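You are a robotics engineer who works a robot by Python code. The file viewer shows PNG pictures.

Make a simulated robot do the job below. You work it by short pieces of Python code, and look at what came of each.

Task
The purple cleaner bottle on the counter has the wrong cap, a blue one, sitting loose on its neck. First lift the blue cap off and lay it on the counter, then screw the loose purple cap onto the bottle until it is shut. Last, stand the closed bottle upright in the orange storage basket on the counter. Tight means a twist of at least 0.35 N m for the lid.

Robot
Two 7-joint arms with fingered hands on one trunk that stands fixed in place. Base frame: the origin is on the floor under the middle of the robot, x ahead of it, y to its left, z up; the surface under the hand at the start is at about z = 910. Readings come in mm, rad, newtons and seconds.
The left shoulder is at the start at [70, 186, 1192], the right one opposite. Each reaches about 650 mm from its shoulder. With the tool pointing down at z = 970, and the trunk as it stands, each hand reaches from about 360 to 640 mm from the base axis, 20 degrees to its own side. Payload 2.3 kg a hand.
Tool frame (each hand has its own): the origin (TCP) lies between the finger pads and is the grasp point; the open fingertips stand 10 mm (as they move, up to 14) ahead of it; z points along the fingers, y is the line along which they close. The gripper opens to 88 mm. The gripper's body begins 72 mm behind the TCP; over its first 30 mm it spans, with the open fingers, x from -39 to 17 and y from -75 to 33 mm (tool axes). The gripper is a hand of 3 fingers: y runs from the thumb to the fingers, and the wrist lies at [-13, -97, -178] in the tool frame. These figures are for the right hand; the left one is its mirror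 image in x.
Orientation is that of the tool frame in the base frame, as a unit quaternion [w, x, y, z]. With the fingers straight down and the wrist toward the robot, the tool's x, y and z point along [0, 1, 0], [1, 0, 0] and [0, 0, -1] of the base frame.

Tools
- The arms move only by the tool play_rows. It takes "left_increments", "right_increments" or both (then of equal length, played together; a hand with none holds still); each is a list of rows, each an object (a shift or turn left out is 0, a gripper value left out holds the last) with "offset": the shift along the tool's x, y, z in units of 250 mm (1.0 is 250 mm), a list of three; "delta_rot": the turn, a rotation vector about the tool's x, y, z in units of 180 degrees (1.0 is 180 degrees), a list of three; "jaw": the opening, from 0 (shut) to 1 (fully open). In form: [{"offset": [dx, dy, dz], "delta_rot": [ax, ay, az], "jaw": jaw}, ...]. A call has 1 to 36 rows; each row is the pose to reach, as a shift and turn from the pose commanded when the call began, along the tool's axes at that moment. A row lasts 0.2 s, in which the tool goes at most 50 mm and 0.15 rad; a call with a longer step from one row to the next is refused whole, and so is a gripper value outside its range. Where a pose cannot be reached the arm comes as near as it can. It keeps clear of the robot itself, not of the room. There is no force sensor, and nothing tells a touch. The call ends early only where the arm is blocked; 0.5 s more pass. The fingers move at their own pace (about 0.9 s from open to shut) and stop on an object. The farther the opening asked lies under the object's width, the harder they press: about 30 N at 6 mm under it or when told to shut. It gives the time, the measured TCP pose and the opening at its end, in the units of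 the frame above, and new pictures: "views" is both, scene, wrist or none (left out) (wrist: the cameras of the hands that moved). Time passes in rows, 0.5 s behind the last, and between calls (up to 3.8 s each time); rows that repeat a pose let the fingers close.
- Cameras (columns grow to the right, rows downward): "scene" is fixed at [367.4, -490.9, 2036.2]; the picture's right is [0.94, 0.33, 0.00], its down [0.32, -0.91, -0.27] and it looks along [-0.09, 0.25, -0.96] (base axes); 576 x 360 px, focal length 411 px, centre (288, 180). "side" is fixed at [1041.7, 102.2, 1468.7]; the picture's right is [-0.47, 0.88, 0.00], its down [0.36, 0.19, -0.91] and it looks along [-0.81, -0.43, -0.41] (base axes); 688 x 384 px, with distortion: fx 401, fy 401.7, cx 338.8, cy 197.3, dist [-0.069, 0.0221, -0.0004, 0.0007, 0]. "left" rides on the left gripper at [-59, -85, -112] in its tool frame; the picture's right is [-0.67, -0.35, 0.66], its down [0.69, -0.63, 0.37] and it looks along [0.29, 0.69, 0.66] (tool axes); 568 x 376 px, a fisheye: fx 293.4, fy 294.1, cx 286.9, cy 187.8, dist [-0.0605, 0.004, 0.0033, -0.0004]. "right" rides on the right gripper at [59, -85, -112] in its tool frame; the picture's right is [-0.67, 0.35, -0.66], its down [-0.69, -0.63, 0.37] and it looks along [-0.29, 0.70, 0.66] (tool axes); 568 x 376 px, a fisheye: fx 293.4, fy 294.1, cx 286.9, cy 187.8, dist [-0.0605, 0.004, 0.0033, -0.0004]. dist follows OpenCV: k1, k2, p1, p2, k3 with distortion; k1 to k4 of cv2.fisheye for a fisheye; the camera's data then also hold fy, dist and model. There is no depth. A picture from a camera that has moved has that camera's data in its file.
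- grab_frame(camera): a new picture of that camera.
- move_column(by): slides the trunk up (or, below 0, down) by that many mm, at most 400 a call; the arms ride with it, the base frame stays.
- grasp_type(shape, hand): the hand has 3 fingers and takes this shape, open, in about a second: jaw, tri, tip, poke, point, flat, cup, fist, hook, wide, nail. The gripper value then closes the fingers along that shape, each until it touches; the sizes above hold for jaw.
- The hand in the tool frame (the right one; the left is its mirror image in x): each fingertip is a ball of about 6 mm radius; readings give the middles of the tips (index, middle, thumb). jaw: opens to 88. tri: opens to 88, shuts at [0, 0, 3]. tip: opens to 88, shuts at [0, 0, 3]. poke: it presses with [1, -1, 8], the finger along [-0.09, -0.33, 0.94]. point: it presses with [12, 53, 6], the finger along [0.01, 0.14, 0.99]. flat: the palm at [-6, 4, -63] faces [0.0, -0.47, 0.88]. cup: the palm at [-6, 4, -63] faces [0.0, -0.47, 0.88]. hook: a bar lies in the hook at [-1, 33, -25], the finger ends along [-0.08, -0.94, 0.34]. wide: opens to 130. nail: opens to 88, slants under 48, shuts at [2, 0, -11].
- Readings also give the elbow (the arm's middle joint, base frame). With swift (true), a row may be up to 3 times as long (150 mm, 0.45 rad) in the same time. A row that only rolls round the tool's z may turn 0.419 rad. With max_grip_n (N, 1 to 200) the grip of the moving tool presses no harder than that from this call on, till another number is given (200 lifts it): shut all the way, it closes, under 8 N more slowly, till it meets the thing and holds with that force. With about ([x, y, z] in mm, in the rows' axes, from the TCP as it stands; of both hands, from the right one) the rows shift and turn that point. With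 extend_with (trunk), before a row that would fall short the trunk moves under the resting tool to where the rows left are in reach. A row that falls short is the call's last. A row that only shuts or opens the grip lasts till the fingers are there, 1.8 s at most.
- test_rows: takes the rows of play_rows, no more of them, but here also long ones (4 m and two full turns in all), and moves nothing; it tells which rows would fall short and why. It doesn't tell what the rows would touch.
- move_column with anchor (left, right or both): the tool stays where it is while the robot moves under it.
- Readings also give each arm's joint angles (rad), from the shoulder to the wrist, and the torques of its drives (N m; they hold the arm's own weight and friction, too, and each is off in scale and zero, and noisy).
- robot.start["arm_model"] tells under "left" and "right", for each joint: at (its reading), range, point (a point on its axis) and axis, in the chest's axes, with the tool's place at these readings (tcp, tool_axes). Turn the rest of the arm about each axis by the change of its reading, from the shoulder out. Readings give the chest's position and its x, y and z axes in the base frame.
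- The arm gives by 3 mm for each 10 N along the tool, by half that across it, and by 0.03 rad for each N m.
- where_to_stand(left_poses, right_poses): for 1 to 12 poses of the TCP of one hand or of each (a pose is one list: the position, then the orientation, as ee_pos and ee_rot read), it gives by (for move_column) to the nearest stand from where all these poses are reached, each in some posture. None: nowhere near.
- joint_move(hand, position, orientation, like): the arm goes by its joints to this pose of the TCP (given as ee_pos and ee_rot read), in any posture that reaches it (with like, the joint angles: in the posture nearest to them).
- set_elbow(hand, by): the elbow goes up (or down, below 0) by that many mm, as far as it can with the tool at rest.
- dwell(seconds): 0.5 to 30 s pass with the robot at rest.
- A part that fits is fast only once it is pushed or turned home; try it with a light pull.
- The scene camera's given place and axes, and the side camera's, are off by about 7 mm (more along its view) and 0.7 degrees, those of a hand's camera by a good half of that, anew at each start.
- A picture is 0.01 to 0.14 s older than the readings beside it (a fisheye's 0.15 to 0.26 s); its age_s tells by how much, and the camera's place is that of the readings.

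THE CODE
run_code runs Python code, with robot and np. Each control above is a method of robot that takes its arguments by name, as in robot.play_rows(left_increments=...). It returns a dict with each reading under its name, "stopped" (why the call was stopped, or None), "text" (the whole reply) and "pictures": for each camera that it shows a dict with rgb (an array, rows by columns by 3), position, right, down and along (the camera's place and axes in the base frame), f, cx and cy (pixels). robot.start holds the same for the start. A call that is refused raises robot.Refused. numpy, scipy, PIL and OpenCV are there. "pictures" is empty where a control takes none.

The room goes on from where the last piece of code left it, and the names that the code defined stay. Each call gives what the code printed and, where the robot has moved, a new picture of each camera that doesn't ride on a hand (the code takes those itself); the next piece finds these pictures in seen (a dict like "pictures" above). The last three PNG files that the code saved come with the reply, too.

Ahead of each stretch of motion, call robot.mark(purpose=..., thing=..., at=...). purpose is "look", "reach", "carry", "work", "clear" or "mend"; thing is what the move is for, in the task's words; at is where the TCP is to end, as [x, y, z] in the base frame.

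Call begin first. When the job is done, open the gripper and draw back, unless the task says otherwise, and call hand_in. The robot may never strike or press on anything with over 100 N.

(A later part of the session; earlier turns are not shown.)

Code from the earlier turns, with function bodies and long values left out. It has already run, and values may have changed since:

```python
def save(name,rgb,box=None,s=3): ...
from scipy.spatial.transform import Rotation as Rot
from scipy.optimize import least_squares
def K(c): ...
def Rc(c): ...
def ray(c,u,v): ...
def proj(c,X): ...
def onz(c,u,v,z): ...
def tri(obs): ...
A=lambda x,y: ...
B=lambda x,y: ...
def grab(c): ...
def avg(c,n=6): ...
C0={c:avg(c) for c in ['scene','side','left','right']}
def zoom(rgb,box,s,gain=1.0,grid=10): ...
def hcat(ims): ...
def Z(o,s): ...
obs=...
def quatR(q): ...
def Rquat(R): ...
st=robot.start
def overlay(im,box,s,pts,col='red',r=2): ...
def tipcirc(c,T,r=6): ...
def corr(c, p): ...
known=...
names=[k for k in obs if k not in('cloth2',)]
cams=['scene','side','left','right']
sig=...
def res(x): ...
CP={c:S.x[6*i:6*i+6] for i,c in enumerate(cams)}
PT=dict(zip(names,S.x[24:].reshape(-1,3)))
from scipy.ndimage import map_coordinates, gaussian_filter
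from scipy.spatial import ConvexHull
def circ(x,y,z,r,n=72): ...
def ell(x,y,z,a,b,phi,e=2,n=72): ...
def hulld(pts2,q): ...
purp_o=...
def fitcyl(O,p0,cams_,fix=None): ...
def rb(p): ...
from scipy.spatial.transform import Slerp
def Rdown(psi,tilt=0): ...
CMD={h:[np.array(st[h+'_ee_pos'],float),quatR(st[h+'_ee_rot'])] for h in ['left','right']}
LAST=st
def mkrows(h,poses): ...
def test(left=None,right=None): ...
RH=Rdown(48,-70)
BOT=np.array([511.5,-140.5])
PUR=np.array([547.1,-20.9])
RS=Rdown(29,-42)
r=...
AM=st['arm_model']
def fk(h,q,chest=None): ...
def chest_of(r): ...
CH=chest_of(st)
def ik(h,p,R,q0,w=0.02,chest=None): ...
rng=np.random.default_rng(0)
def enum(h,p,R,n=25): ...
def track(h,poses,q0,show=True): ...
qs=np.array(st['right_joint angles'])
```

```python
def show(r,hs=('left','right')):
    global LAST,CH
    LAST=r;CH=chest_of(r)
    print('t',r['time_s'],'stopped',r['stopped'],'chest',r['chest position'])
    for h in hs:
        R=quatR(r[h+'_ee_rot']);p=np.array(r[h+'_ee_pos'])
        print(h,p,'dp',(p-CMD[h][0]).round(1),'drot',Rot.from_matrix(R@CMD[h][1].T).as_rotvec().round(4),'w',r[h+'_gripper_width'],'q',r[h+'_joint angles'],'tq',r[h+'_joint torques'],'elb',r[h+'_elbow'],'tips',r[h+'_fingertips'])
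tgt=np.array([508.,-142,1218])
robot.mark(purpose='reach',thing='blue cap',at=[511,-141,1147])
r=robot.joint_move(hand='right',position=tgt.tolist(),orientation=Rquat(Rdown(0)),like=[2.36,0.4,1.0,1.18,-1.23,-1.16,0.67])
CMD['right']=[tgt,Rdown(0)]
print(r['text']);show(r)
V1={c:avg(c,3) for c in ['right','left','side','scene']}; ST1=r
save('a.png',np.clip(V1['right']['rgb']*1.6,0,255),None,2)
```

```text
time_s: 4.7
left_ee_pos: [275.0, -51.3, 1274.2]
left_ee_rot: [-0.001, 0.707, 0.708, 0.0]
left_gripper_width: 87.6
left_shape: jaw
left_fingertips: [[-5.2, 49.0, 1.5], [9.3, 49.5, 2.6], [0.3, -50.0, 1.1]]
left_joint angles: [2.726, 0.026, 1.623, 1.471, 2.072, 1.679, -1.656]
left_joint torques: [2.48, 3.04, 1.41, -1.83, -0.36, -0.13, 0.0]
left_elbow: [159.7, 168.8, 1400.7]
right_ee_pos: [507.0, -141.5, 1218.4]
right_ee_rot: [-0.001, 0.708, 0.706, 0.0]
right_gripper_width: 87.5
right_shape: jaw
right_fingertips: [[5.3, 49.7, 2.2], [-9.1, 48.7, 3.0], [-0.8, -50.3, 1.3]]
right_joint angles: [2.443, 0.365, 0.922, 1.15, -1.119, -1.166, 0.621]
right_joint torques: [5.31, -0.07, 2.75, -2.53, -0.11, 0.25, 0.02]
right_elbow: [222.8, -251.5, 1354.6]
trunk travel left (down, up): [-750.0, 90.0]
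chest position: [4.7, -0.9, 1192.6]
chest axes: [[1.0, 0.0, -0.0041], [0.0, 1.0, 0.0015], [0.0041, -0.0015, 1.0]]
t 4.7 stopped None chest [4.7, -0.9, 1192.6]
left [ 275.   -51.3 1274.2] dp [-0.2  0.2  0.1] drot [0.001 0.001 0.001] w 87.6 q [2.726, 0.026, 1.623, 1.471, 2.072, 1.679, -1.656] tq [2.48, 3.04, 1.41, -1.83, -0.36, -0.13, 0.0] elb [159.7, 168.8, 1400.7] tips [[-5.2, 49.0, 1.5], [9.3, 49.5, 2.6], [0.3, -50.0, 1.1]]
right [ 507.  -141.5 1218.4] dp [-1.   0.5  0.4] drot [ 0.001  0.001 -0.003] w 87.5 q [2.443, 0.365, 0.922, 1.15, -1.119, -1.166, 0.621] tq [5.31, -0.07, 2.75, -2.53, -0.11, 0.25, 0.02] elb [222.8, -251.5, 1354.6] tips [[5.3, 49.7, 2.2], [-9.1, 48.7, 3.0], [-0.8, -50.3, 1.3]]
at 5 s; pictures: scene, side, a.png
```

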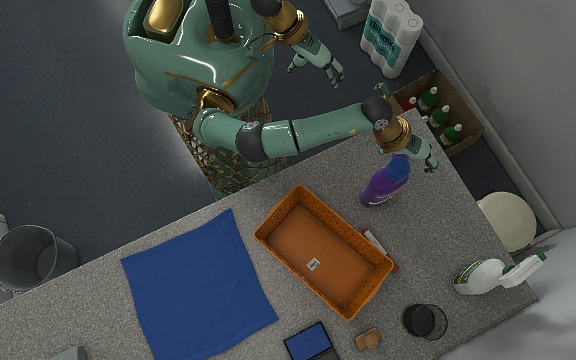

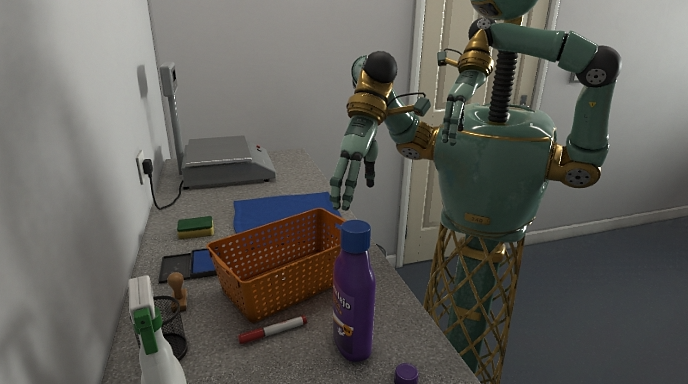

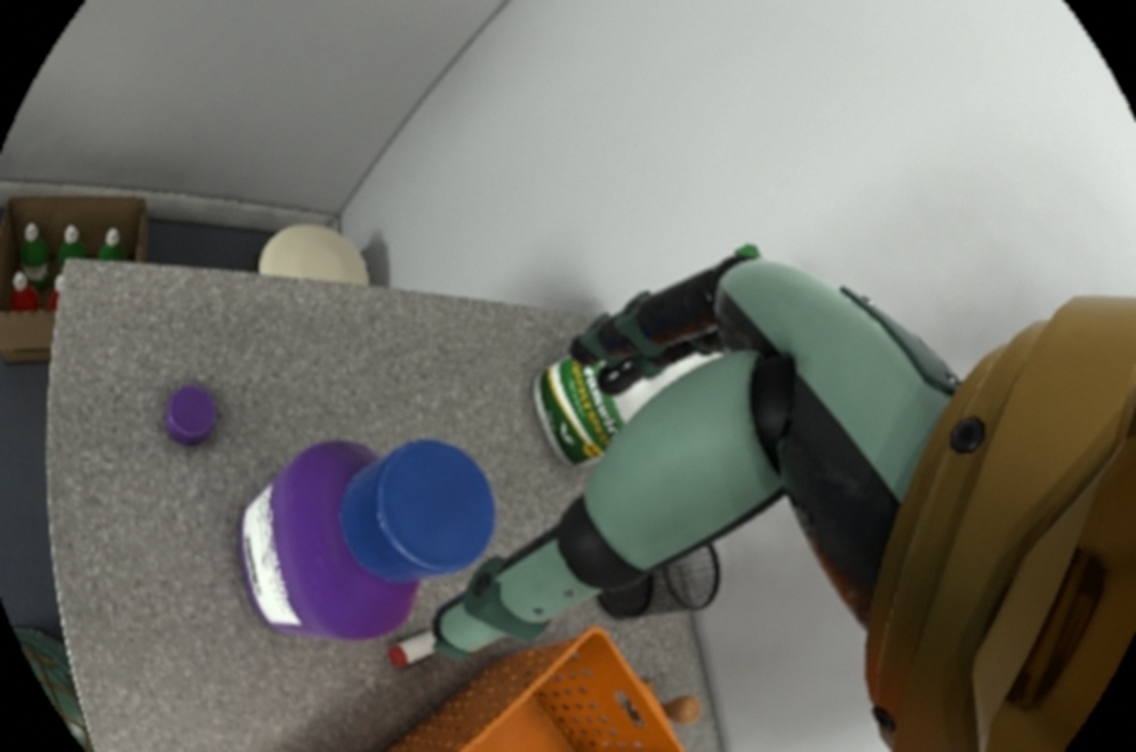

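```python
def cylpts(p,n=72): return np.r_[circ(p[0],p[1],p[2],p[3],n),circ(p[0],p[1],p[2]-p[4],p[3],n)]
def outline(c,X,step=2.0):
    q=proj(c,X);H=q[ConvexHull(q).vertices];H=np.r_[H,H[:1]]
    s=np.r_[0,np.cumsum(np.linalg.norm(np.diff(H,axis=0),axis=1))];t=np.arange(0,s[-1],step)
    f=lambda t:np.stack([np.interp(t%s[-1],s,H[:,0]),np.interp(t%s[-1],s,H[:,1])],1)
    p=f(t);T=f(t+1)-f(t-1);T/=np.linalg.norm(T,axis=1)[:,None];N=np.stack([T[:,1],-T[:,0]],1)
    if np.mean(np.sum(N*(p-p.mean(0)),1))<0:N=-N
    return p,N
def feat(rgb,kind):
    a=np.asarray(rgb,float);R_,G_,B_=a[...,0],a[...,1],a[...,2];s=R_+G_+B_+30
    return {'blue':(B_-R_)/s,'purple':(0.5*(B_+R_)-G_)/s}[kind]
def edges(c,X,kind,w=4,step=2.0,mincon=30,inmin=0.1,outmax=None):
    p,N=outline(c,X,step);a=np.asarray(c['rgb'],float);F=feat(a,kind);t=np.arange(-w-2,w+2.01,.25);out=[]
    for pi,ni in zip(p,N):
        xy=pi+np.outer(t,ni)
        if xy.min()<0 or xy[:,0].max()>a.shape[1]-1 or xy[:,1].max()>a.shape[0]-1: continue
        f=map_coordinates(F,[xy[:,1],xy[:,0]],order=1)
        fi,fo=f[:6].mean(),f[-6:].mean()
        if fi<inmin or fo>(outmax if outmax is not None else fi*0.4): continue
        k=np.where((f[:-1]>=(fi+fo)/2)&(f[1:]<(fi+fo)/2))[0]
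        if len(k)!=1: continue
        k=k[0]
        if k<8 or k>len(t)-10: continue
        col=np.stack([map_coordinates(a[...,i],[xy[:,1],xy[:,0]],order=1) for i in range(3)],1)
        ci,co=col[max(k-10,0):k-6].mean(0),col[k+7:k+11].mean(0);d=co-ci
        if np.linalg.norm(d)<mincon*0.5: continue
        g=(col-ci)@d/(d@d); seg=np.clip(g[k-7:k+9],0,1)
        e=t[k+8]+.125-seg.sum()*.25
        out.append(pi+e*ni)
    return np.array(out).reshape(-1,2)
VIEWS={'s0':('scene',C0['scene']),'d0':('side',C0['side']),'l0':('left',C0['left']),'r0':('right',C0['right']),'r1':('right',V1['right'])}
OBJ={'blue':np.array([511.46,-140.66,1161.3,24,35.9]),'purple':np.array([547.1,-20.8,934.05,19.5,21.2])}
cv=lambda k:corr(VIEWS[k][1],CP[VIEWS[k][0]])
SIL=[];ims=[]
for k in VIEWS:
    for o in OBJ:
        if k=='s0' and o=='purple': e=np.array(purp_o['scene'])
        else: e=edges(cv(k),cylpts(OBJ[o]),o,w=4 if (k=='r1') else 2.5,outmax=.08 if o=='blue' else .04,inmin=.15 if o=='blue' else .08)
        SIL.append((k,o,e));print(k,o,len(e),hulld(proj(cv(k),cylpts(OBJ[o])),e).mean() if len(e) else None)
        if k in('r1','l0'):
            q=proj(cv(k),cylpts(OBJ[o]));bx=(int(q[:,0].min()-8),int(q[:,1].min()-8),int(q[:,0].max()+8),int(q[:,1].max()+8))
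            im=zoom(VIEWS[k][1]['rgb'],bx,6,1.6);overlay(im,bx,6,q,'red',0);overlay(im,bx,6,e,'lime',1);ims.append(im)
hcat(ims).save('a.png')
zoom(V1['right']['rgb'],(180,290,370,376),7,1.6).save('b.png')
bx=(320,170,390,225);overlay(zoom(V1['side']['rgb'],bx,12,1.6),bx,12,tipcirc(corr(V1['side'],CP['side']),np.array(ST1['right_ee_pos'])+np.array(ST1['right_fingertips'])@quatR(ST1['right_ee_rot']).T),r=1).save('c.png')
```

```text
s0 blue 23 -0.26213082507423424
s0 purple 5 -0.36043063857417224
d0 blue 47 -0.10117845339059445
d0 purple 27 -0.5660639276226549
l0 blue 49 -0.08344419792089955
l0 purple 35 -0.007518771961945702
r0 blue 47 -0.38137406909215016
r0 purple 30 -0.2018249920179206
r1 blue 46 -0.31146684119859397
r1 purple 44 -0.5184295977596619
at 5 s; pictures: a.png, b.png, c.png
```

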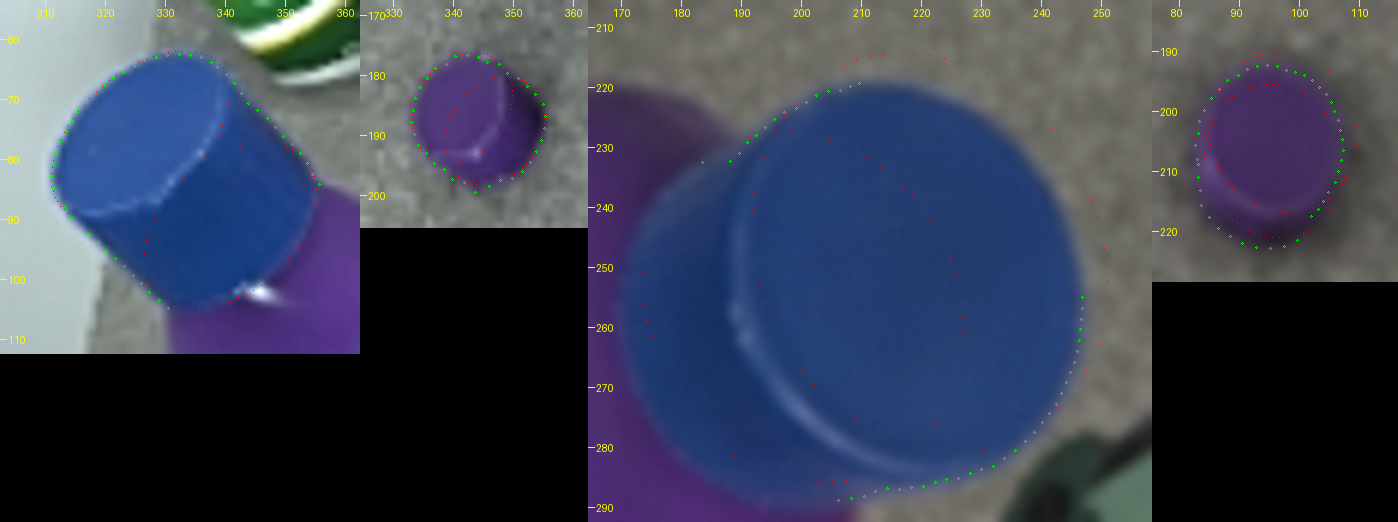

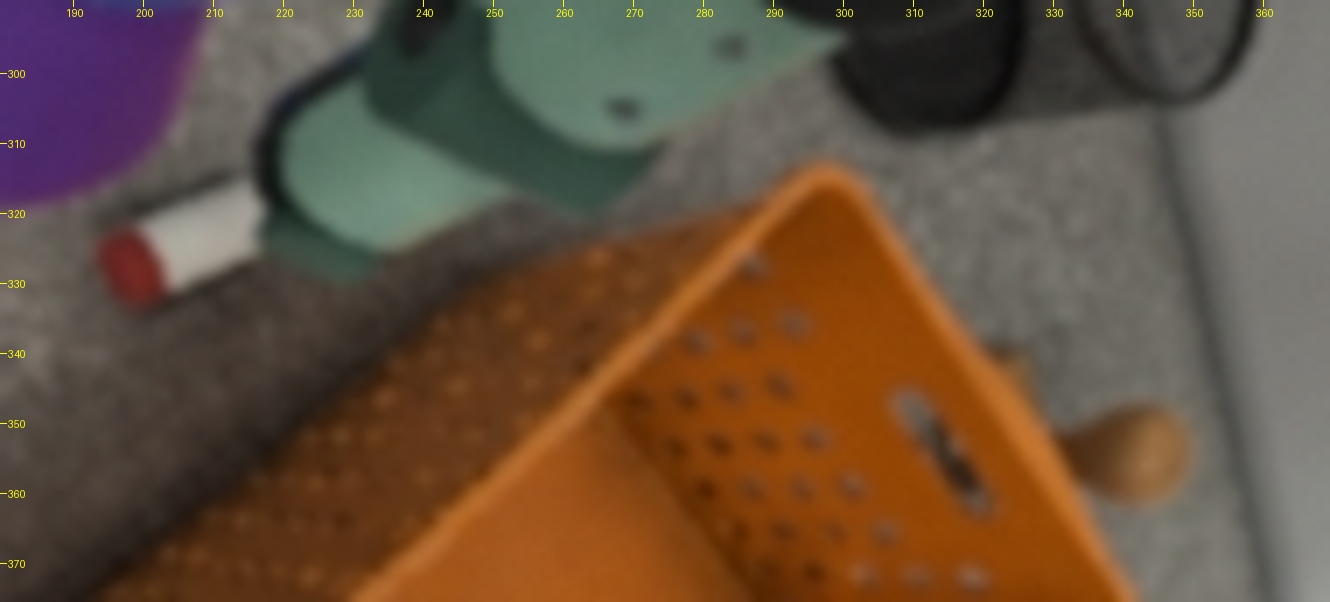

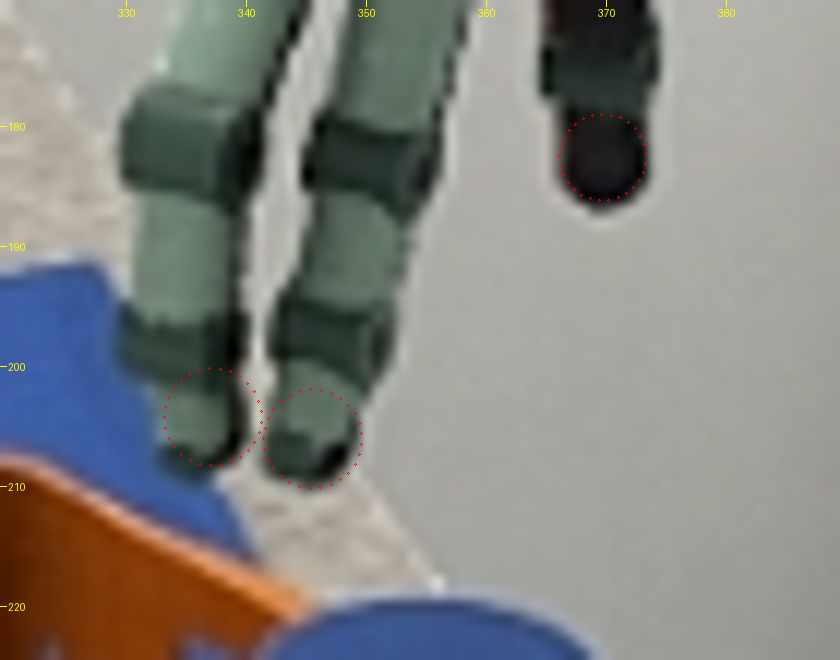

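```python
vk={'scene':'s0','side':'d0','left':'l0','right':'r0'}
POBS=[(vk[c],k,p,s) for k in names if k not in('blue','purple') for c,p,s in obs[k]]
Q=Z((180,290),7)
POBS+=[('r1','F1',Q(827,172),1),('r1','pen1',Q(148,262),1),('r1','knob',Q(1140,453),.7),('r1','corner',(33.3,128.8),1)]
KN=[(vk[c],X,p,s) for c,X,p,s in known]
t1=np.array(ST1['right_ee_pos'])+np.array(ST1['right_fingertips'])@quatR(ST1['right_ee_rot']).T
KN+=[('d0',t1[0],(345.3,206),.6),('d0',t1[1],(336.5,205),.7),('d0',t1[2],(369.7,183),.5)]
PTS={k:PT[k].copy() for k in names if k not in('blue','purple')}
VP={k:np.zeros(6) for k in VIEWS}
cv=lambda k:corr(VIEWS[k][1],CP[VIEWS[k][0]]+VP.get(k,0))
SHAPE={'blue':cylpts,'purple':cylpts}
EXTRA=[]
def BA(verbose=True):
    hv=[k for k in VIEWS if VIEWS[k][0] in('left','right')]
    blocks=[('c',c,CP[c]) for c in cams]+[('v',k,VP.get(k,np.zeros(6))) for k in hv]+[('p',k,PTS[k]) for k in PTS]+[('o',k,OBJ[k]) for k in OBJ]
    idx=np.r_[0,np.cumsum([len(b[2]) for b in blocks])];x0=np.concatenate([b[2] for b in blocks])
    un=lambda x:{(b[0],b[1]):x[idx[i]:idx[i+1]] for i,b in enumerate(blocks)}
    vs=np.array([.5,.5,.5,.0015,.0015,.0015])
    def r(x):
        D=un(x);c_={k:corr(VIEWS[k][1],D['c',VIEWS[k][0]]+D.get(('v',k),0)) for k in VIEWS}
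        o=[D['c',c]/sig[c] for c in cams]+[D['v',k]/vs for k in hv]
        for k,n,p,s in POBS:o.append((proj(c_[k],D['p',n])[0]-p)/s)
        for k,X,p,s in KN:o.append((proj(c_[k],X)[0]-p)/s)
        for k,n,e in SIL:
            if len(e):o.append(hulld(proj(c_[k],SHAPE[n](D['o',n])),e)/(0.25*np.sqrt(max(len(e),4)/4)))
        for f in EXTRA:o.append(np.atleast_1d(f(D)))
        return np.concatenate(o)
    xs=np.concatenate([[1,1,1,.002,.002,.002] if b[0] in 'cv' else np.ones(len(b[2])) for b in blocks])
    S=least_squares(r,x0,loss='soft_l1',f_scale=1.5,x_scale=xs,max_nfev=15);D=un(S.x)
    SD=un(np.sqrt(np.diag(np.linalg.pinv(S.jac.T@S.jac))))
    for (t,k),v in D.items():
        {'c':CP,'v':VP,'p':PTS,'o':OBJ}[t][k]=v.copy()
        if verbose and (t in 'co' or k in('stick','cloth','pen1')):print(t,k,v,'+-',SD[t,k])
    print('cost',S.cost)
def resil(w=2.5):
    for i,(k,o,e) in enumerate(SIL):
        if (k,o)==('s0','purple'):continue
        e=edges(cv(k),SHAPE[o](OBJ[o]),o,w=w,outmax=.08 if o=='blue' else .04,inmin=.15 if o=='blue' else .08)
        if o=='blue' and k=='r1': e=np.r_[e,[(170,257),(173,244),(180,234.5),(173.5,272),(185,286),(198,290.3)]]
        SIL[i]=(k,o,e)
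BA(False);resil(3);BA()
for k,o,e in SIL:
    d=hulld(proj(cv(k),SHAPE[o](OBJ[o])),e);print(k,o,len(e),d.mean().round(2),d.std().round(2))
print(VP)
```

```text
cost 64.28720771835091
c scene [ 2.261 -2.     7.359  0.009  0.     0.008] +- [2.625 2.789 2.608 0.003 0.003 0.003]
c side [ 5.449 -0.933 10.647  0.001  0.001 -0.015] +- [2.059 2.057 2.243 0.003 0.003 0.002]
c left [ 1.84   2.118  6.172 -0.005  0.009  0.005] +- [0.844 0.906 1.132 0.003 0.003 0.003]
c right [ 4.277  2.893 -7.649 -0.001  0.004  0.004] +- [0.727 0.779 0.945 0.003 0.003 0.003]
p stick [ 399.39  -379.986  912.626] +- [1.511 1.155 2.281]
p pen1 [ 509.229 -252.556  920.554] +- [1.501 1.231 1.789]
p cloth [ 357.482 -540.797  914.607] +- [2.087 2.35  3.672]
o blue [ 509.425 -140.677 1160.54    23.699   35.944] +- [0.803 0.538 0.612 0.127 0.737]
o purple [544.902 -20.83  932.695  18.918  22.562] +- [1.237 0.966 1.413 0.196 1.102]
cost 67.68026186890884
s0 blue 26 0.01 0.55
s0 purple 5 -0.08 0.14
d0 blue 43 0.12 0.36
d0 purple 26 -0.03 0.48
l0 blue 49 0.1 0.24
l0 purple 34 0.13 0.32
r0 blue 48 -0.19 0.2
r0 purple 30 -0.08 0.22
r1 blue 80 0.01 0.39
r1 purple 43 0.02 0.27
{'s0': array([0., 0., 0., 0., 0., 0.]), 'd0': array([0., 0., 0., 0., 0., 0.]), 'l0': array([ 0.066,  0.074,  0.068, -0.   ,  0.   ,  0.   ]), 'r0': array([-0.376,  0.645, -0.543, -0.001, -0.001, -0.   ]), 'r1': array([ 0.561, -0.469,  0.419,  0.001,  0.001,  0.   ])}
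at 5 s; pictures: none, as the robot has not moved
```

```python
def ease(n,ramp=0.3):
    t=np.linspace(0,1,401);v=np.minimum(1,np.minimum(t,1-t)/ramp);v=np.sin(v*np.pi/2)
    s=np.r_[0,np.cumsum((v[1:]+v[:-1])/2)];s/=s[-1]
    return np.interp(np.arange(1,n+1)/n,t,s)
def path(wps,n=None,vmax=45,wmax=0.135,ramp=0.3,smooth=25):
    # wps: list of (p,R,jaw), the first is where the hand is; corners are rounded
    Pp=np.array([w[0] for w in wps],float);Rs=Rot.from_matrix([w[1] for w in wps]);J=np.array([w[2] for w in wps],float)
    ang=(Rs[:-1].inv()*Rs[1:]).magnitude()
    d=np.maximum(np.maximum(np.linalg.norm(np.diff(Pp,axis=0),axis=1),ang/wmax*vmax),1e-3)
    s=np.r_[0,np.cumsum(d)];m=int(s[-1])+2;u=np.linspace(0,s[-1],m)
    X=np.stack([np.interp(u,s,Pp[:,i]) for i in range(3)],1)
    rv=(Rs[0].inv()*Slerp(s,Rs)(u)).as_rotvec()
    Y=np.c_[X,rv,np.interp(u,s,J)]
    k=int(min(smooth,m//2-1))
    if k>1 and len(wps)>2:
        pad=np.r_[2*Y[0]-Y[k:0:-1],Y,2*Y[-1]-Y[-2:-k-2:-1]];ker=np.hanning(2*k+1);ker/=ker.sum()
        Y=np.stack([np.convolve(pad[:,i],ker,'valid') for i in range(7)],1)
    if n is None:
        n=1
        while np.diff(np.r_[0,ease(n,ramp)]).max()*s[-1]>vmax:n+=1
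    out=[]
    for e in ease(n,ramp):
        y=np.array([np.interp(e*s[-1],u,Y[:,i]) for i in range(7)])
        out.append((y[:3],(Rs[0]*Rot.from_rotvec(y[3:6])).as_matrix(),float(np.clip(y[6],0,1))))
    return out
JAW={'left':1.0,'right':1.0}
here=lambda h:(CMD[h][0].copy(),CMD[h][1].copy(),JAW[h])
def padto(a,n):return a+[a[-1]]*(n-len(a))
def play(left=None,right=None,quiet=False,**kw):
    n=max(len(left or []),len(right or []));D={}
    if left:left=padto(left,n);kw['left_increments']=mkrows('left',left);D['left']=left
    if right:right=padto(right,n);kw['right_increments']=mkrows('right',right);D['right']=right
    r=robot.play_rows(**kw)
    for h,a in D.items():
        CMD[h]=[np.array(a[-1][0],float),a[-1][1]]
        if a[-1][2] is not None:JAW[h]=a[-1][2]
    extra=[l for l in r['text'].split('\n') if not l.startswith(('left_','right_','time_s','chest','trunk travel'))]
    if extra:print(extra)
    if not quiet:show(r,tuple(D))
    return r
gb=np.array([509.6,-139.3,1147])
Lp=path([here('left'),([390,140,1130],RS,1)])
Rp=path([here('right'),(gb+[0,0,35],Rdown(0),.85),(gb,Rdown(0),.75)],n=5)
print(len(Lp))
Rp=Rp+[(gb,Rdown(0),0.0)]*(len(Lp)-5)
r=test(Lp,Rp)
```

```text
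9
every row is in reach
left fingertips at the last pose, as now bent (base frame): [[433.0, 161.0, 1131.0], [429.0, 170.0, 1121.0], [344.0, 116.0, 1128.0]]
right fingertips at the last pose, as now bent (base frame): [[559.0, -134.0, 1145.0], [560.0, -148.0, 1144.0], [460.0, -139.0, 1146.0]]
at 5 s; pictures: scene, side
```

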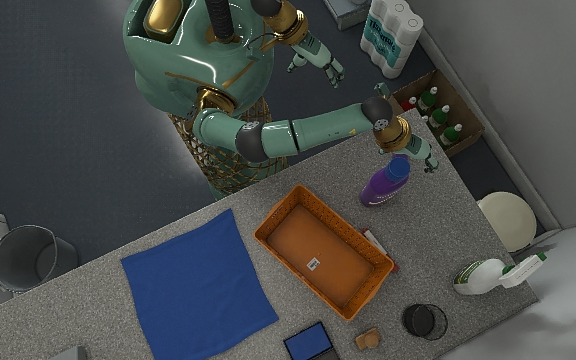

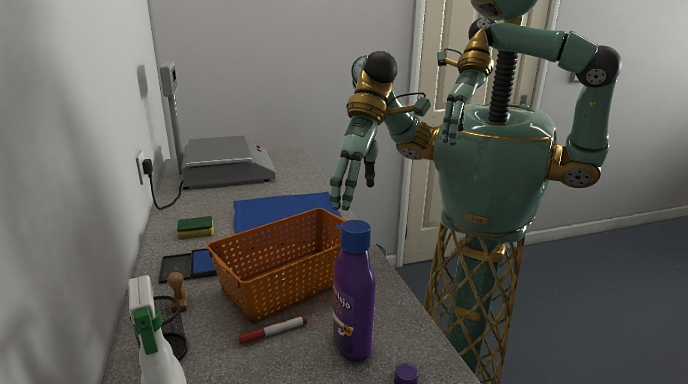

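```python
BOT=np.array([509.4,-140.7]);PUR=np.array([544.9,-20.8])
Rr=[(gb,Rdown(0)),([*BOT,1195],Rdown(0)),([450,-45,1170],Rdown(-3)),([450,-45,1050],Rdown(-5)),([450,-45,932],Rdown(-5)),([450,-45,975],Rdown(-5)),([*PUR,965],Rdown(-10)),([*PUR,924],Rdown(-10)),([520,-20,1050],Rdown(0)),([505,-50,1190],Rdown(20)),([*BOT,1190],Rdown(45)),([*BOT,1152],Rdown(60))]+[([*BOT,1152],Rdown(a)) for a in [30,0,-30,-50,-60,-65]]
Rr=[(p,R,None) for p,R in Rr]
Ll=[(p,R,None) for p,R,j in Lp]+[([420,40,1085],Rdown(40,-58),None),([440,-70,1060],RH,None),([*BOT,1040],RH,None)]
r=test(padto(Ll,len(Rr)),Rr)
r=test(None,[(p,R,None) for p,R in [(gb,Rdown(0)),([*BOT,1150],Rdown(-20)),([*BOT,1290],Rdown(-20)),([450,-260,1290],Rdown(-40)),([408,-350,1290],Rdown(-55)),([408,-350,1152],Rdown(-55))]])
```

```text
left hand would fall short: row 10, 11 (row 10: joint 4 at its end (1 is at the shoulder); short by 105.0 mm and 0.314 rad; another posture of the arm reaches the last pose; with extend_with the robot looks for a place from which the rows are in reach)
left fingertips at the last pose, as now bent (base frame): [[542.0, -105.0, 1043.0], [540.0, -102.0, 1030.0], [474.0, -177.0, 1039.0]]
right fingertips at the last pose, as now bent (base frame): [[535.0, -183.0, 1150.0], [522.0, -190.0, 1149.0], [488.0, -95.0, 1151.0]]
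right hand would fall short: row 3 (row 3: the arm is stretched; short by 4.0 mm and 0.0 rad; another posture of the arm reaches the last pose; with extend_with the robot looks for a place from which the rows are in reach)
right fingertips at the last pose, as now bent (base frame): [[440.0, -387.0, 1150.0], [429.0, -396.0, 1149.0], [379.0, -309.0, 1151.0]]
at 5 s; pictures: scene, side
```

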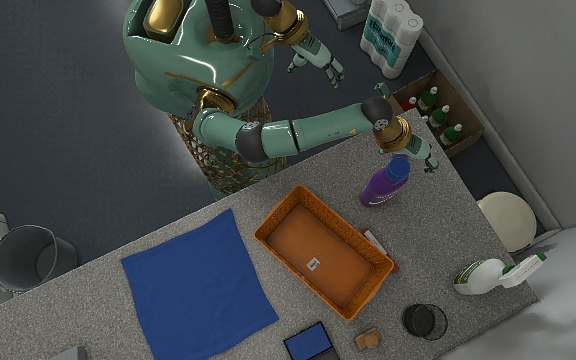

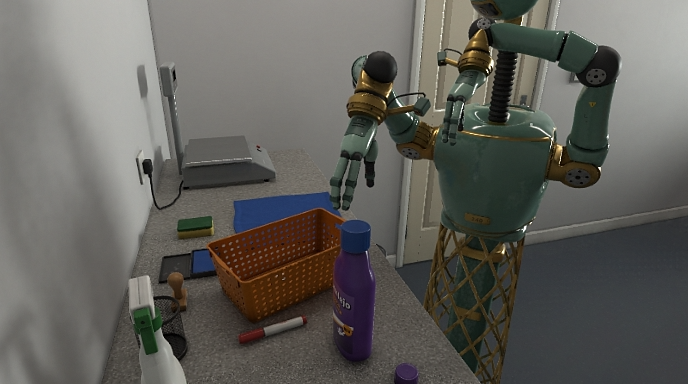

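```python
ql=LAST['left_joint angles']
for sb,Rsb in [([390,140,1130],RS),([440,170,1130],Rdown(29,-42)),([430,170,1100],Rdown(40,-35))]:
    a=path([here('left'),(sb,Rsb,1)]);b=path([(np.array(sb),Rsb,1),([440,-65,1066],RH,1),([*BOT,1040],RH,1)])
    print(sb);track('left',(a+b)[1::2],ql)
    r=robot.test_rows(left_increments=mkrows('left',a+b));print(r['text'].split('\n')[0])
```

```text
[390, 140, 1130]
[ 292.  -23. 1253.] [ 2.64  0.2   1.61  1.73  1.97  1.59 -1.48] 0.0 [ 181.  211. 1393.]
[ 324.   31. 1212.] [ 2.5   0.54  1.57  2.13  1.75  1.46 -1.19] 0.0 [ 197.  285. 1358.]
[ 357.   85. 1171.] [ 2.35  0.89  1.45  2.4   1.44  1.34 -1.02] 0.0 [ 188.  351. 1304.]
[ 385.  132. 1136.] [ 2.19  1.2   1.33  2.5   1.12  1.19 -0.97] 0.0 [ 159.  393. 1247.]
[ 392.  130. 1127.] [ 2.57  1.09  0.82  2.5   1.    0.98 -0.75] 2.0 [ 150.  383. 1284.]
[ 408.   66. 1107.] [2.49 0.49 0.69 2.5  0.57 1.06 0.2 ] 2.1 [ 212.  282. 1347.]
[ 427.  -12. 1083.] [2.15 0.06 0.87 2.26 0.56 1.45 0.54] 0.0 [ 271.  184. 1306.]
[ 457.  -84. 1060.] [ 1.75 -0.14  1.05  1.8   0.43  1.61  0.39] 0.0 [ 294.  137. 1221.]
[ 502. -133. 1043.] [ 1.4  -0.24  1.3   1.29  0.16  1.43  0.03] 0.0 [ 285.  112. 1150.]
left hand would fall short: row 11, 12, 13 (row 11: joint 4 at its end (1 is at the shoulder); short by 29.0 mm and 0.087 rad; another posture of the arm reaches the last pose; with extend_with the robot looks for a place from which the rows are in reach)
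[440, 170, 1130]
[ 300.  -19. 1253.] [ 2.63  0.22  1.59  1.72  1.96  1.58 -1.5 ] 0.0 [ 183.  215. 1392.]
[ 346.   44. 1212.] [ 2.5   0.59  1.49  2.09  1.72  1.41 -1.29] 0.0 [ 195.  295. 1353.]
[ 393.  106. 1171.] [ 2.34  0.95  1.35  2.27  1.4   1.24 -1.2 ] 0.0 [ 184.  360. 1294.]
[ 433.  161. 1136.] [ 2.18  1.21  1.24  2.25  1.15  1.02 -1.2 ] 0.0 [ 160.  393. 1244.]
[ 440.  159. 1127.] [ 2.12  1.21  1.23  2.27  1.04  0.99 -1.08] 0.0 [ 162.  394. 1239.]
[ 440.   88. 1108.] [ 2.01  0.88  1.17  2.38  0.6   1.18 -0.4 ] 0.0 [ 222.  351. 1252.]
[ 440.    1. 1084.] [1.74 0.39 1.22 2.25 0.35 1.6  0.03] 0.0 [ 290.  254. 1222.]
[ 453.  -80. 1061.] [ 1.25  0.04  1.49  1.83 -0.05  1.74 -0.16] 0.0 [ 289.  174. 1119.]
[ 502. -133. 1043.] [ 1.19 -0.2   1.55  1.3  -0.1   1.44 -0.2 ] 0.0 [ 275.  119. 1110.]
every row is in reach
[430, 170, 1100]
[ 294.  -24. 1253.] [ 2.66  0.16  1.59  1.68  1.99  1.6  -1.5 ] 0.0 [ 179.  202. 1395.]
[ 333.   31. 1209.] [ 2.54  0.45  1.49  2.05  1.78  1.49 -1.23] 0.0 [ 196.  266. 1369.]
[ 372.   88. 1165.] [ 2.41  0.72  1.35  2.28  1.48  1.41 -1.02] 0.0 [ 200.  322. 1327.]
[ 411.  143. 1121.] [ 2.25  0.98  1.2   2.35  1.14  1.31 -0.91] 0.0 [ 190.  365. 1277.]
[ 430.  170. 1100.] [ 2.17  1.08  1.14  2.33  0.99  1.24 -0.86] 0.0 [ 181.  379. 1255.]
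[ 432.  129. 1094.] [ 2.08  0.93  1.15  2.38  0.82  1.29 -0.55] 0.0 [ 211.  358. 1259.]
[ 435.   44. 1082.] [ 1.94  0.5   1.13  2.33  0.55  1.5  -0.  ] 0.0 [ 272.  279. 1258.]
[ 439.  -43. 1069.] [1.72 0.08 1.15 2.06 0.37 1.72 0.26] 0.0 [ 300.  186. 1216.]
[ 482. -111. 1050.] [ 1.3  -0.1   1.44  1.54  0.01  1.58 -0.1 ] 0.0 [ 288.  142. 1129.]
[ 509. -141. 1040.] [ 1.22 -0.25  1.52  1.19 -0.07  1.39 -0.17] 0.0 [ 274.  108. 1116.]
every row is in reach
at 5 s; pictures: scene, side
```

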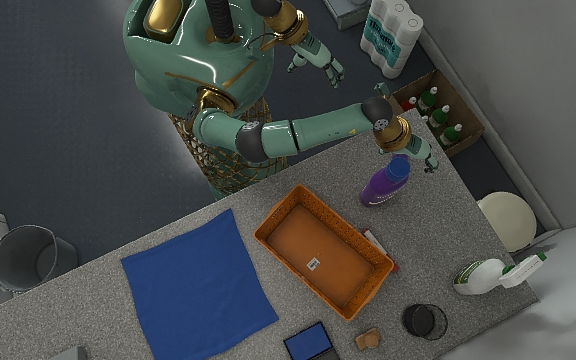

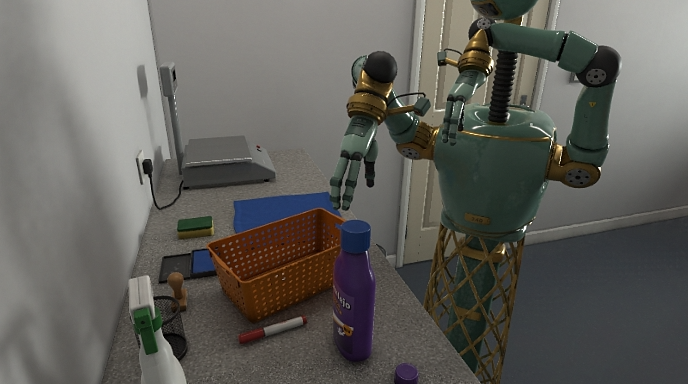

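```python
Lp=path([here('left'),([440,180,1130],RS,1)])
Rp=path([here('right'),(gb+[0,0,35],Rdown(0),.85),(gb,Rdown(0),.75)],n=6)
Rp=Rp+[(gb,Rdown(0),0.0)]*(max(len(Lp),10)-6)
robot.mark(purpose='reach',thing='blue cap',at=gb.tolist())
r=play(Lp,Rp,max_grip_n=12)
V2={c:avg(c,3) for c in ['right','left','side']}; ST2=r
save('a.png',np.clip(V2['right']['rgb']*1.6,0,255),None,2)
save('b.png',np.clip(V2['left']['rgb']*1.2,0,255),None,2)
zoom(V2['side']['rgb'],(310,180,410,280),8,1.6).save('c.png')
```

```text
["left joints allow a turn about the tool's z of: [0.698, -5.061]", "right joints allow a turn about the tool's z of: [1.222, -1.222]"]
t 7.9 stopped None chest [4.6, 1.5, 1192.2]
left [ 434.9  180.3 1129.9] dp [-5.1  0.3 -0.1] drot [ 0.003 -0.002  0.003] w 87.6 q [2.281, 1.288, 1.094, 2.264, 1.131, 0.953, -1.22] tq [3.1, -2.74, 3.13, -1.01, -0.29, -0.46, -0.08] elb [138.1, 401.8, 1238.9] tips [[-5.2, 49.0, 1.5], [9.3, 49.5, 2.6], [0.3, -50.0, 1.1]]
right [ 508.1 -138.8 1145.9] dp [-1.5  0.5 -1.1] drot [-0.003  0.    -0.001] w 41.7 q [2.384, 0.438, 0.834, 1.426, -1.279, -0.948, 0.838] tq [4.42, -0.85, 2.89, -2.43, -0.08, 0.06, -0.04] elb [231.1, -268.3, 1339.5] tips [[4.5, 25.2, 3.2], [-10.3, 27.1, 2.5], [0.2, -28.6, 2.3]]
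at 8 s; pictures: scene, side, a.png, b.png, c.png
```

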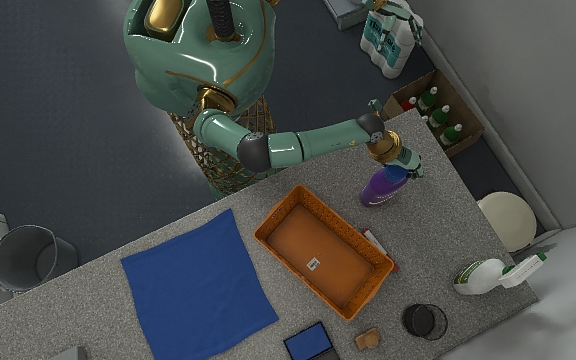

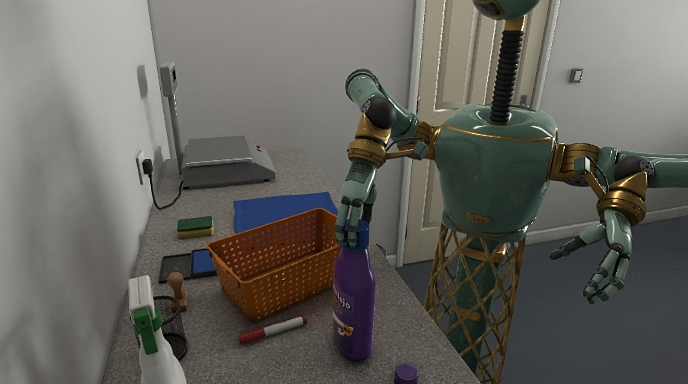

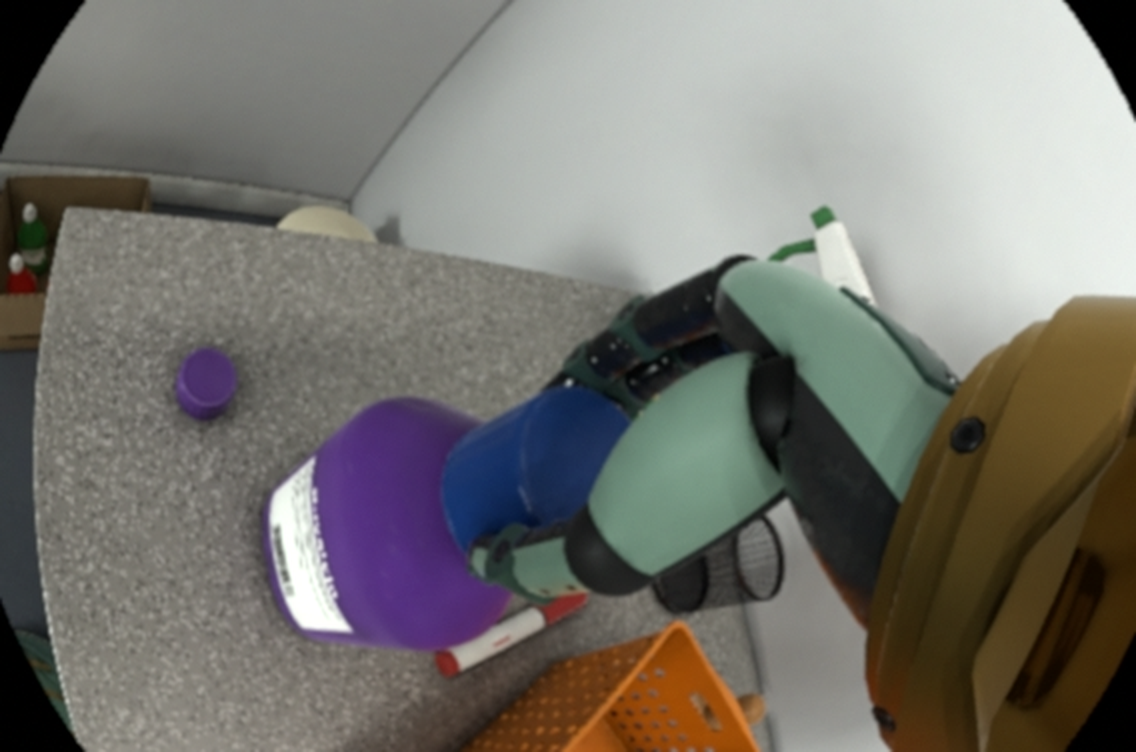

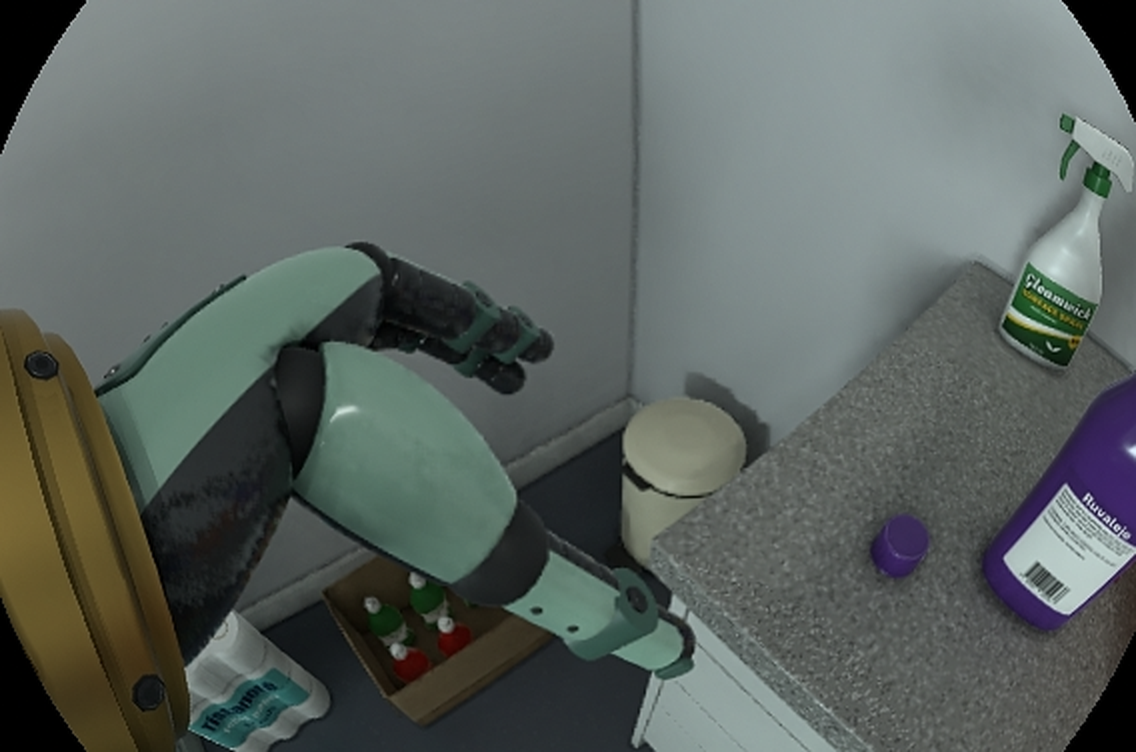

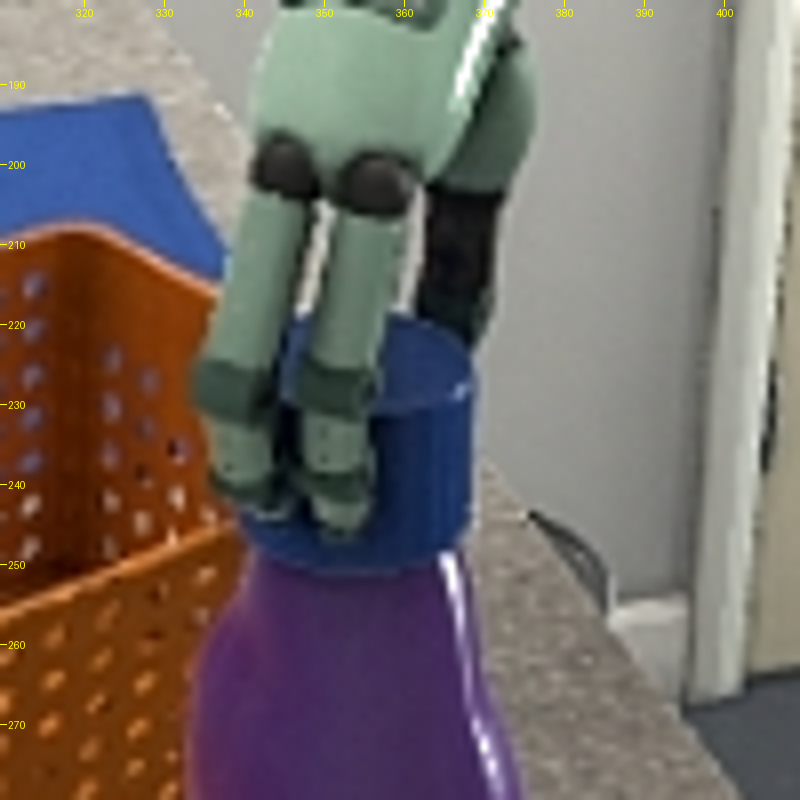

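```python
VIEWS['r2']=('right',V2['right']);VIEWS['l2']=('left',V2['left'])
for k in ['r2','l2']:
    e=edges(cv(k),cylpts(OBJ['purple']),'purple',w=5,outmax=.04,inmin=.08);SIL.append((k,'purple',e))
    d=hulld(proj(cv(k),cylpts(OBJ['purple'])),e);print(k,len(e),d.mean(),d.std())
POBS+=[('r2','corner',(33.3,103),1),('l2','corner',(325.5,270.5),1)]
BA(False);resil(2.5);BA()
for k,o,e in SIL:
    d=hulld(proj(cv(k),SHAPE[o](OBJ[o])),e);print(k,o,len(e),d.mean().round(2),d.std().round(2))
print(VP,PTS['corner'])
ims=[]
for k in ['r2','l2']:
    q=proj(cv(k),cylpts(OBJ['purple']));bx=(int(q[:,0].min()-8),int(q[:,1].min()-8),int(q[:,0].max()+8),int(q[:,1].max()+8))
    im=zoom(VIEWS[k][1]['rgb'],bx,12,2);overlay(im,bx,12,q,'red',1);ims.append(im)
hcat(ims).save('a.png')
```

```text
r2 50 0.03415213592982241 0.448661108592373
l2 47 0.14539101109974711 0.7574174590006855
cost 78.18193853344299
c scene [ 1.743 -1.884  7.375  0.009  0.001  0.008] +- [2.472 2.733 2.516 0.003 0.003 0.003]
c side [ 5.377 -0.826 10.8    0.001  0.002 -0.016] +- [2.052 1.986 1.938 0.003 0.003 0.002]
c left [ 1.907  2.446  6.216 -0.005  0.008  0.006] +- [0.809 0.794 0.989 0.003 0.003 0.003]
c right [ 4.293  2.684 -7.56  -0.001  0.004  0.005] +- [0.685 0.734 0.902 0.003 0.003 0.002]
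p stick [ 399.567 -379.708  912.565] +- [1.453 1.088 2.226]
p pen1 [ 509.375 -252.315  920.8  ] +- [1.441 1.169 1.629]
p cloth [ 357.606 -540.534  914.316] +- [2.064 2.305 3.609]
o blue [ 509.584 -140.607 1160.649   23.704   35.805] +- [0.749 0.511 0.553 0.123 0.699]
o purple [545.06  -20.732 933.296  18.942  22.865] +- [1.099 0.805 1.062 0.15  0.8  ]
cost 76.10243008148534
s0 blue 23 -0.04 0.52
s0 purple 5 -0.08 0.15
d0 blue 45 0.1 0.29
d0 purple 26 -0.03 0.48
l0 blue 49 0.11 0.24
l0 purple 34 0.09 0.33
r0 blue 48 -0.18 0.19
r0 purple 30 -0.13 0.23
r1 blue 80 0.01 0.39
r1 purple 42 -0.02 0.26
r2 purple 52 -0.01 0.29
l2 purple 47 0.09 0.45
{'s0': array([0., 0., 0., 0., 0., 0.]), 'd0': array([0., 0., 0., 0., 0., 0.]), 'l0': array([ 0.066, -0.07 ,  0.075,  0.   ,  0.   , -0.   ]), 'r0': array([-0.408,  0.856, -0.555, -0.001, -0.001, -0.   ]), 'r1': array([ 0.635, -0.37 ,  0.387,  0.   ,  0.001,  0.   ]), 'r2': array([-0.013, -0.147,  0.028,  0.   ,  0.   ,  0.   ]), 'l2': array([ 0.003,  0.155, -0.007, -0.   ,  0.   ,  0.   ])} [551.367 155.566 910.001]
at 8 s; pictures: a.png
```

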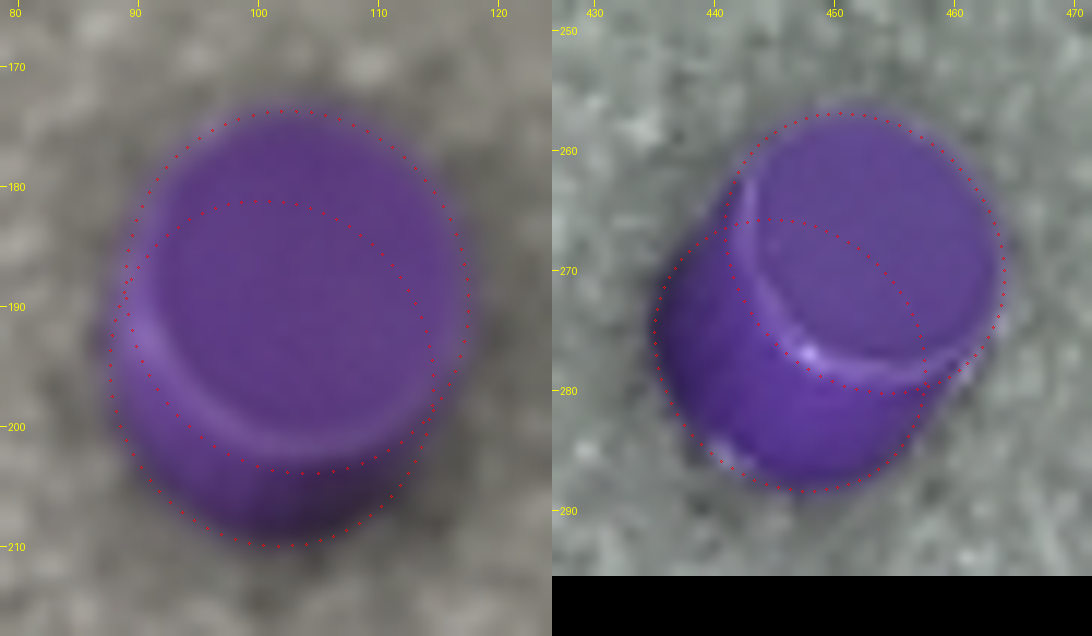

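```python
robot.mark(purpose='carry',thing='blue cap',at=[450,-45,932])
Rp=[(gb+[0,0,z],Rdown(0),0.0) for z in [4,13,27,42,52]]
r=play(None,Rp)
V3={c:avg(c,4) for c in ['right','side','scene']}; ST3=r
save('a.png',np.clip(V3['right']['rgb']*1.6,0,255),None,2)
zoom(V3['side']['rgb'],(310,170,410,280),8,1.6).save('c.png')
```

```text
["right joints allow a turn about the tool's z of: [1.047, -0.873]"]
t 9.3 stopped None chest [4.7, 1.5, 1192.2]
right [ 509.9 -139.3 1199.4] dp [0.3 0.  0.4] drot [-0.004  0.001 -0.001] w 41.2 q [2.429, 0.387, 0.897, 1.229, -1.15, -1.101, 0.674] tq [5.17, -0.61, 2.76, -2.04, -0.19, 0.31, 0.04] elb [224.0, -256.4, 1349.1] tips [[4.5, 25.2, 3.2], [-10.3, 27.1, 2.5], [0.2, -28.6, 2.3]]
at 9 s; pictures: scene, side, a.png, c.png
```

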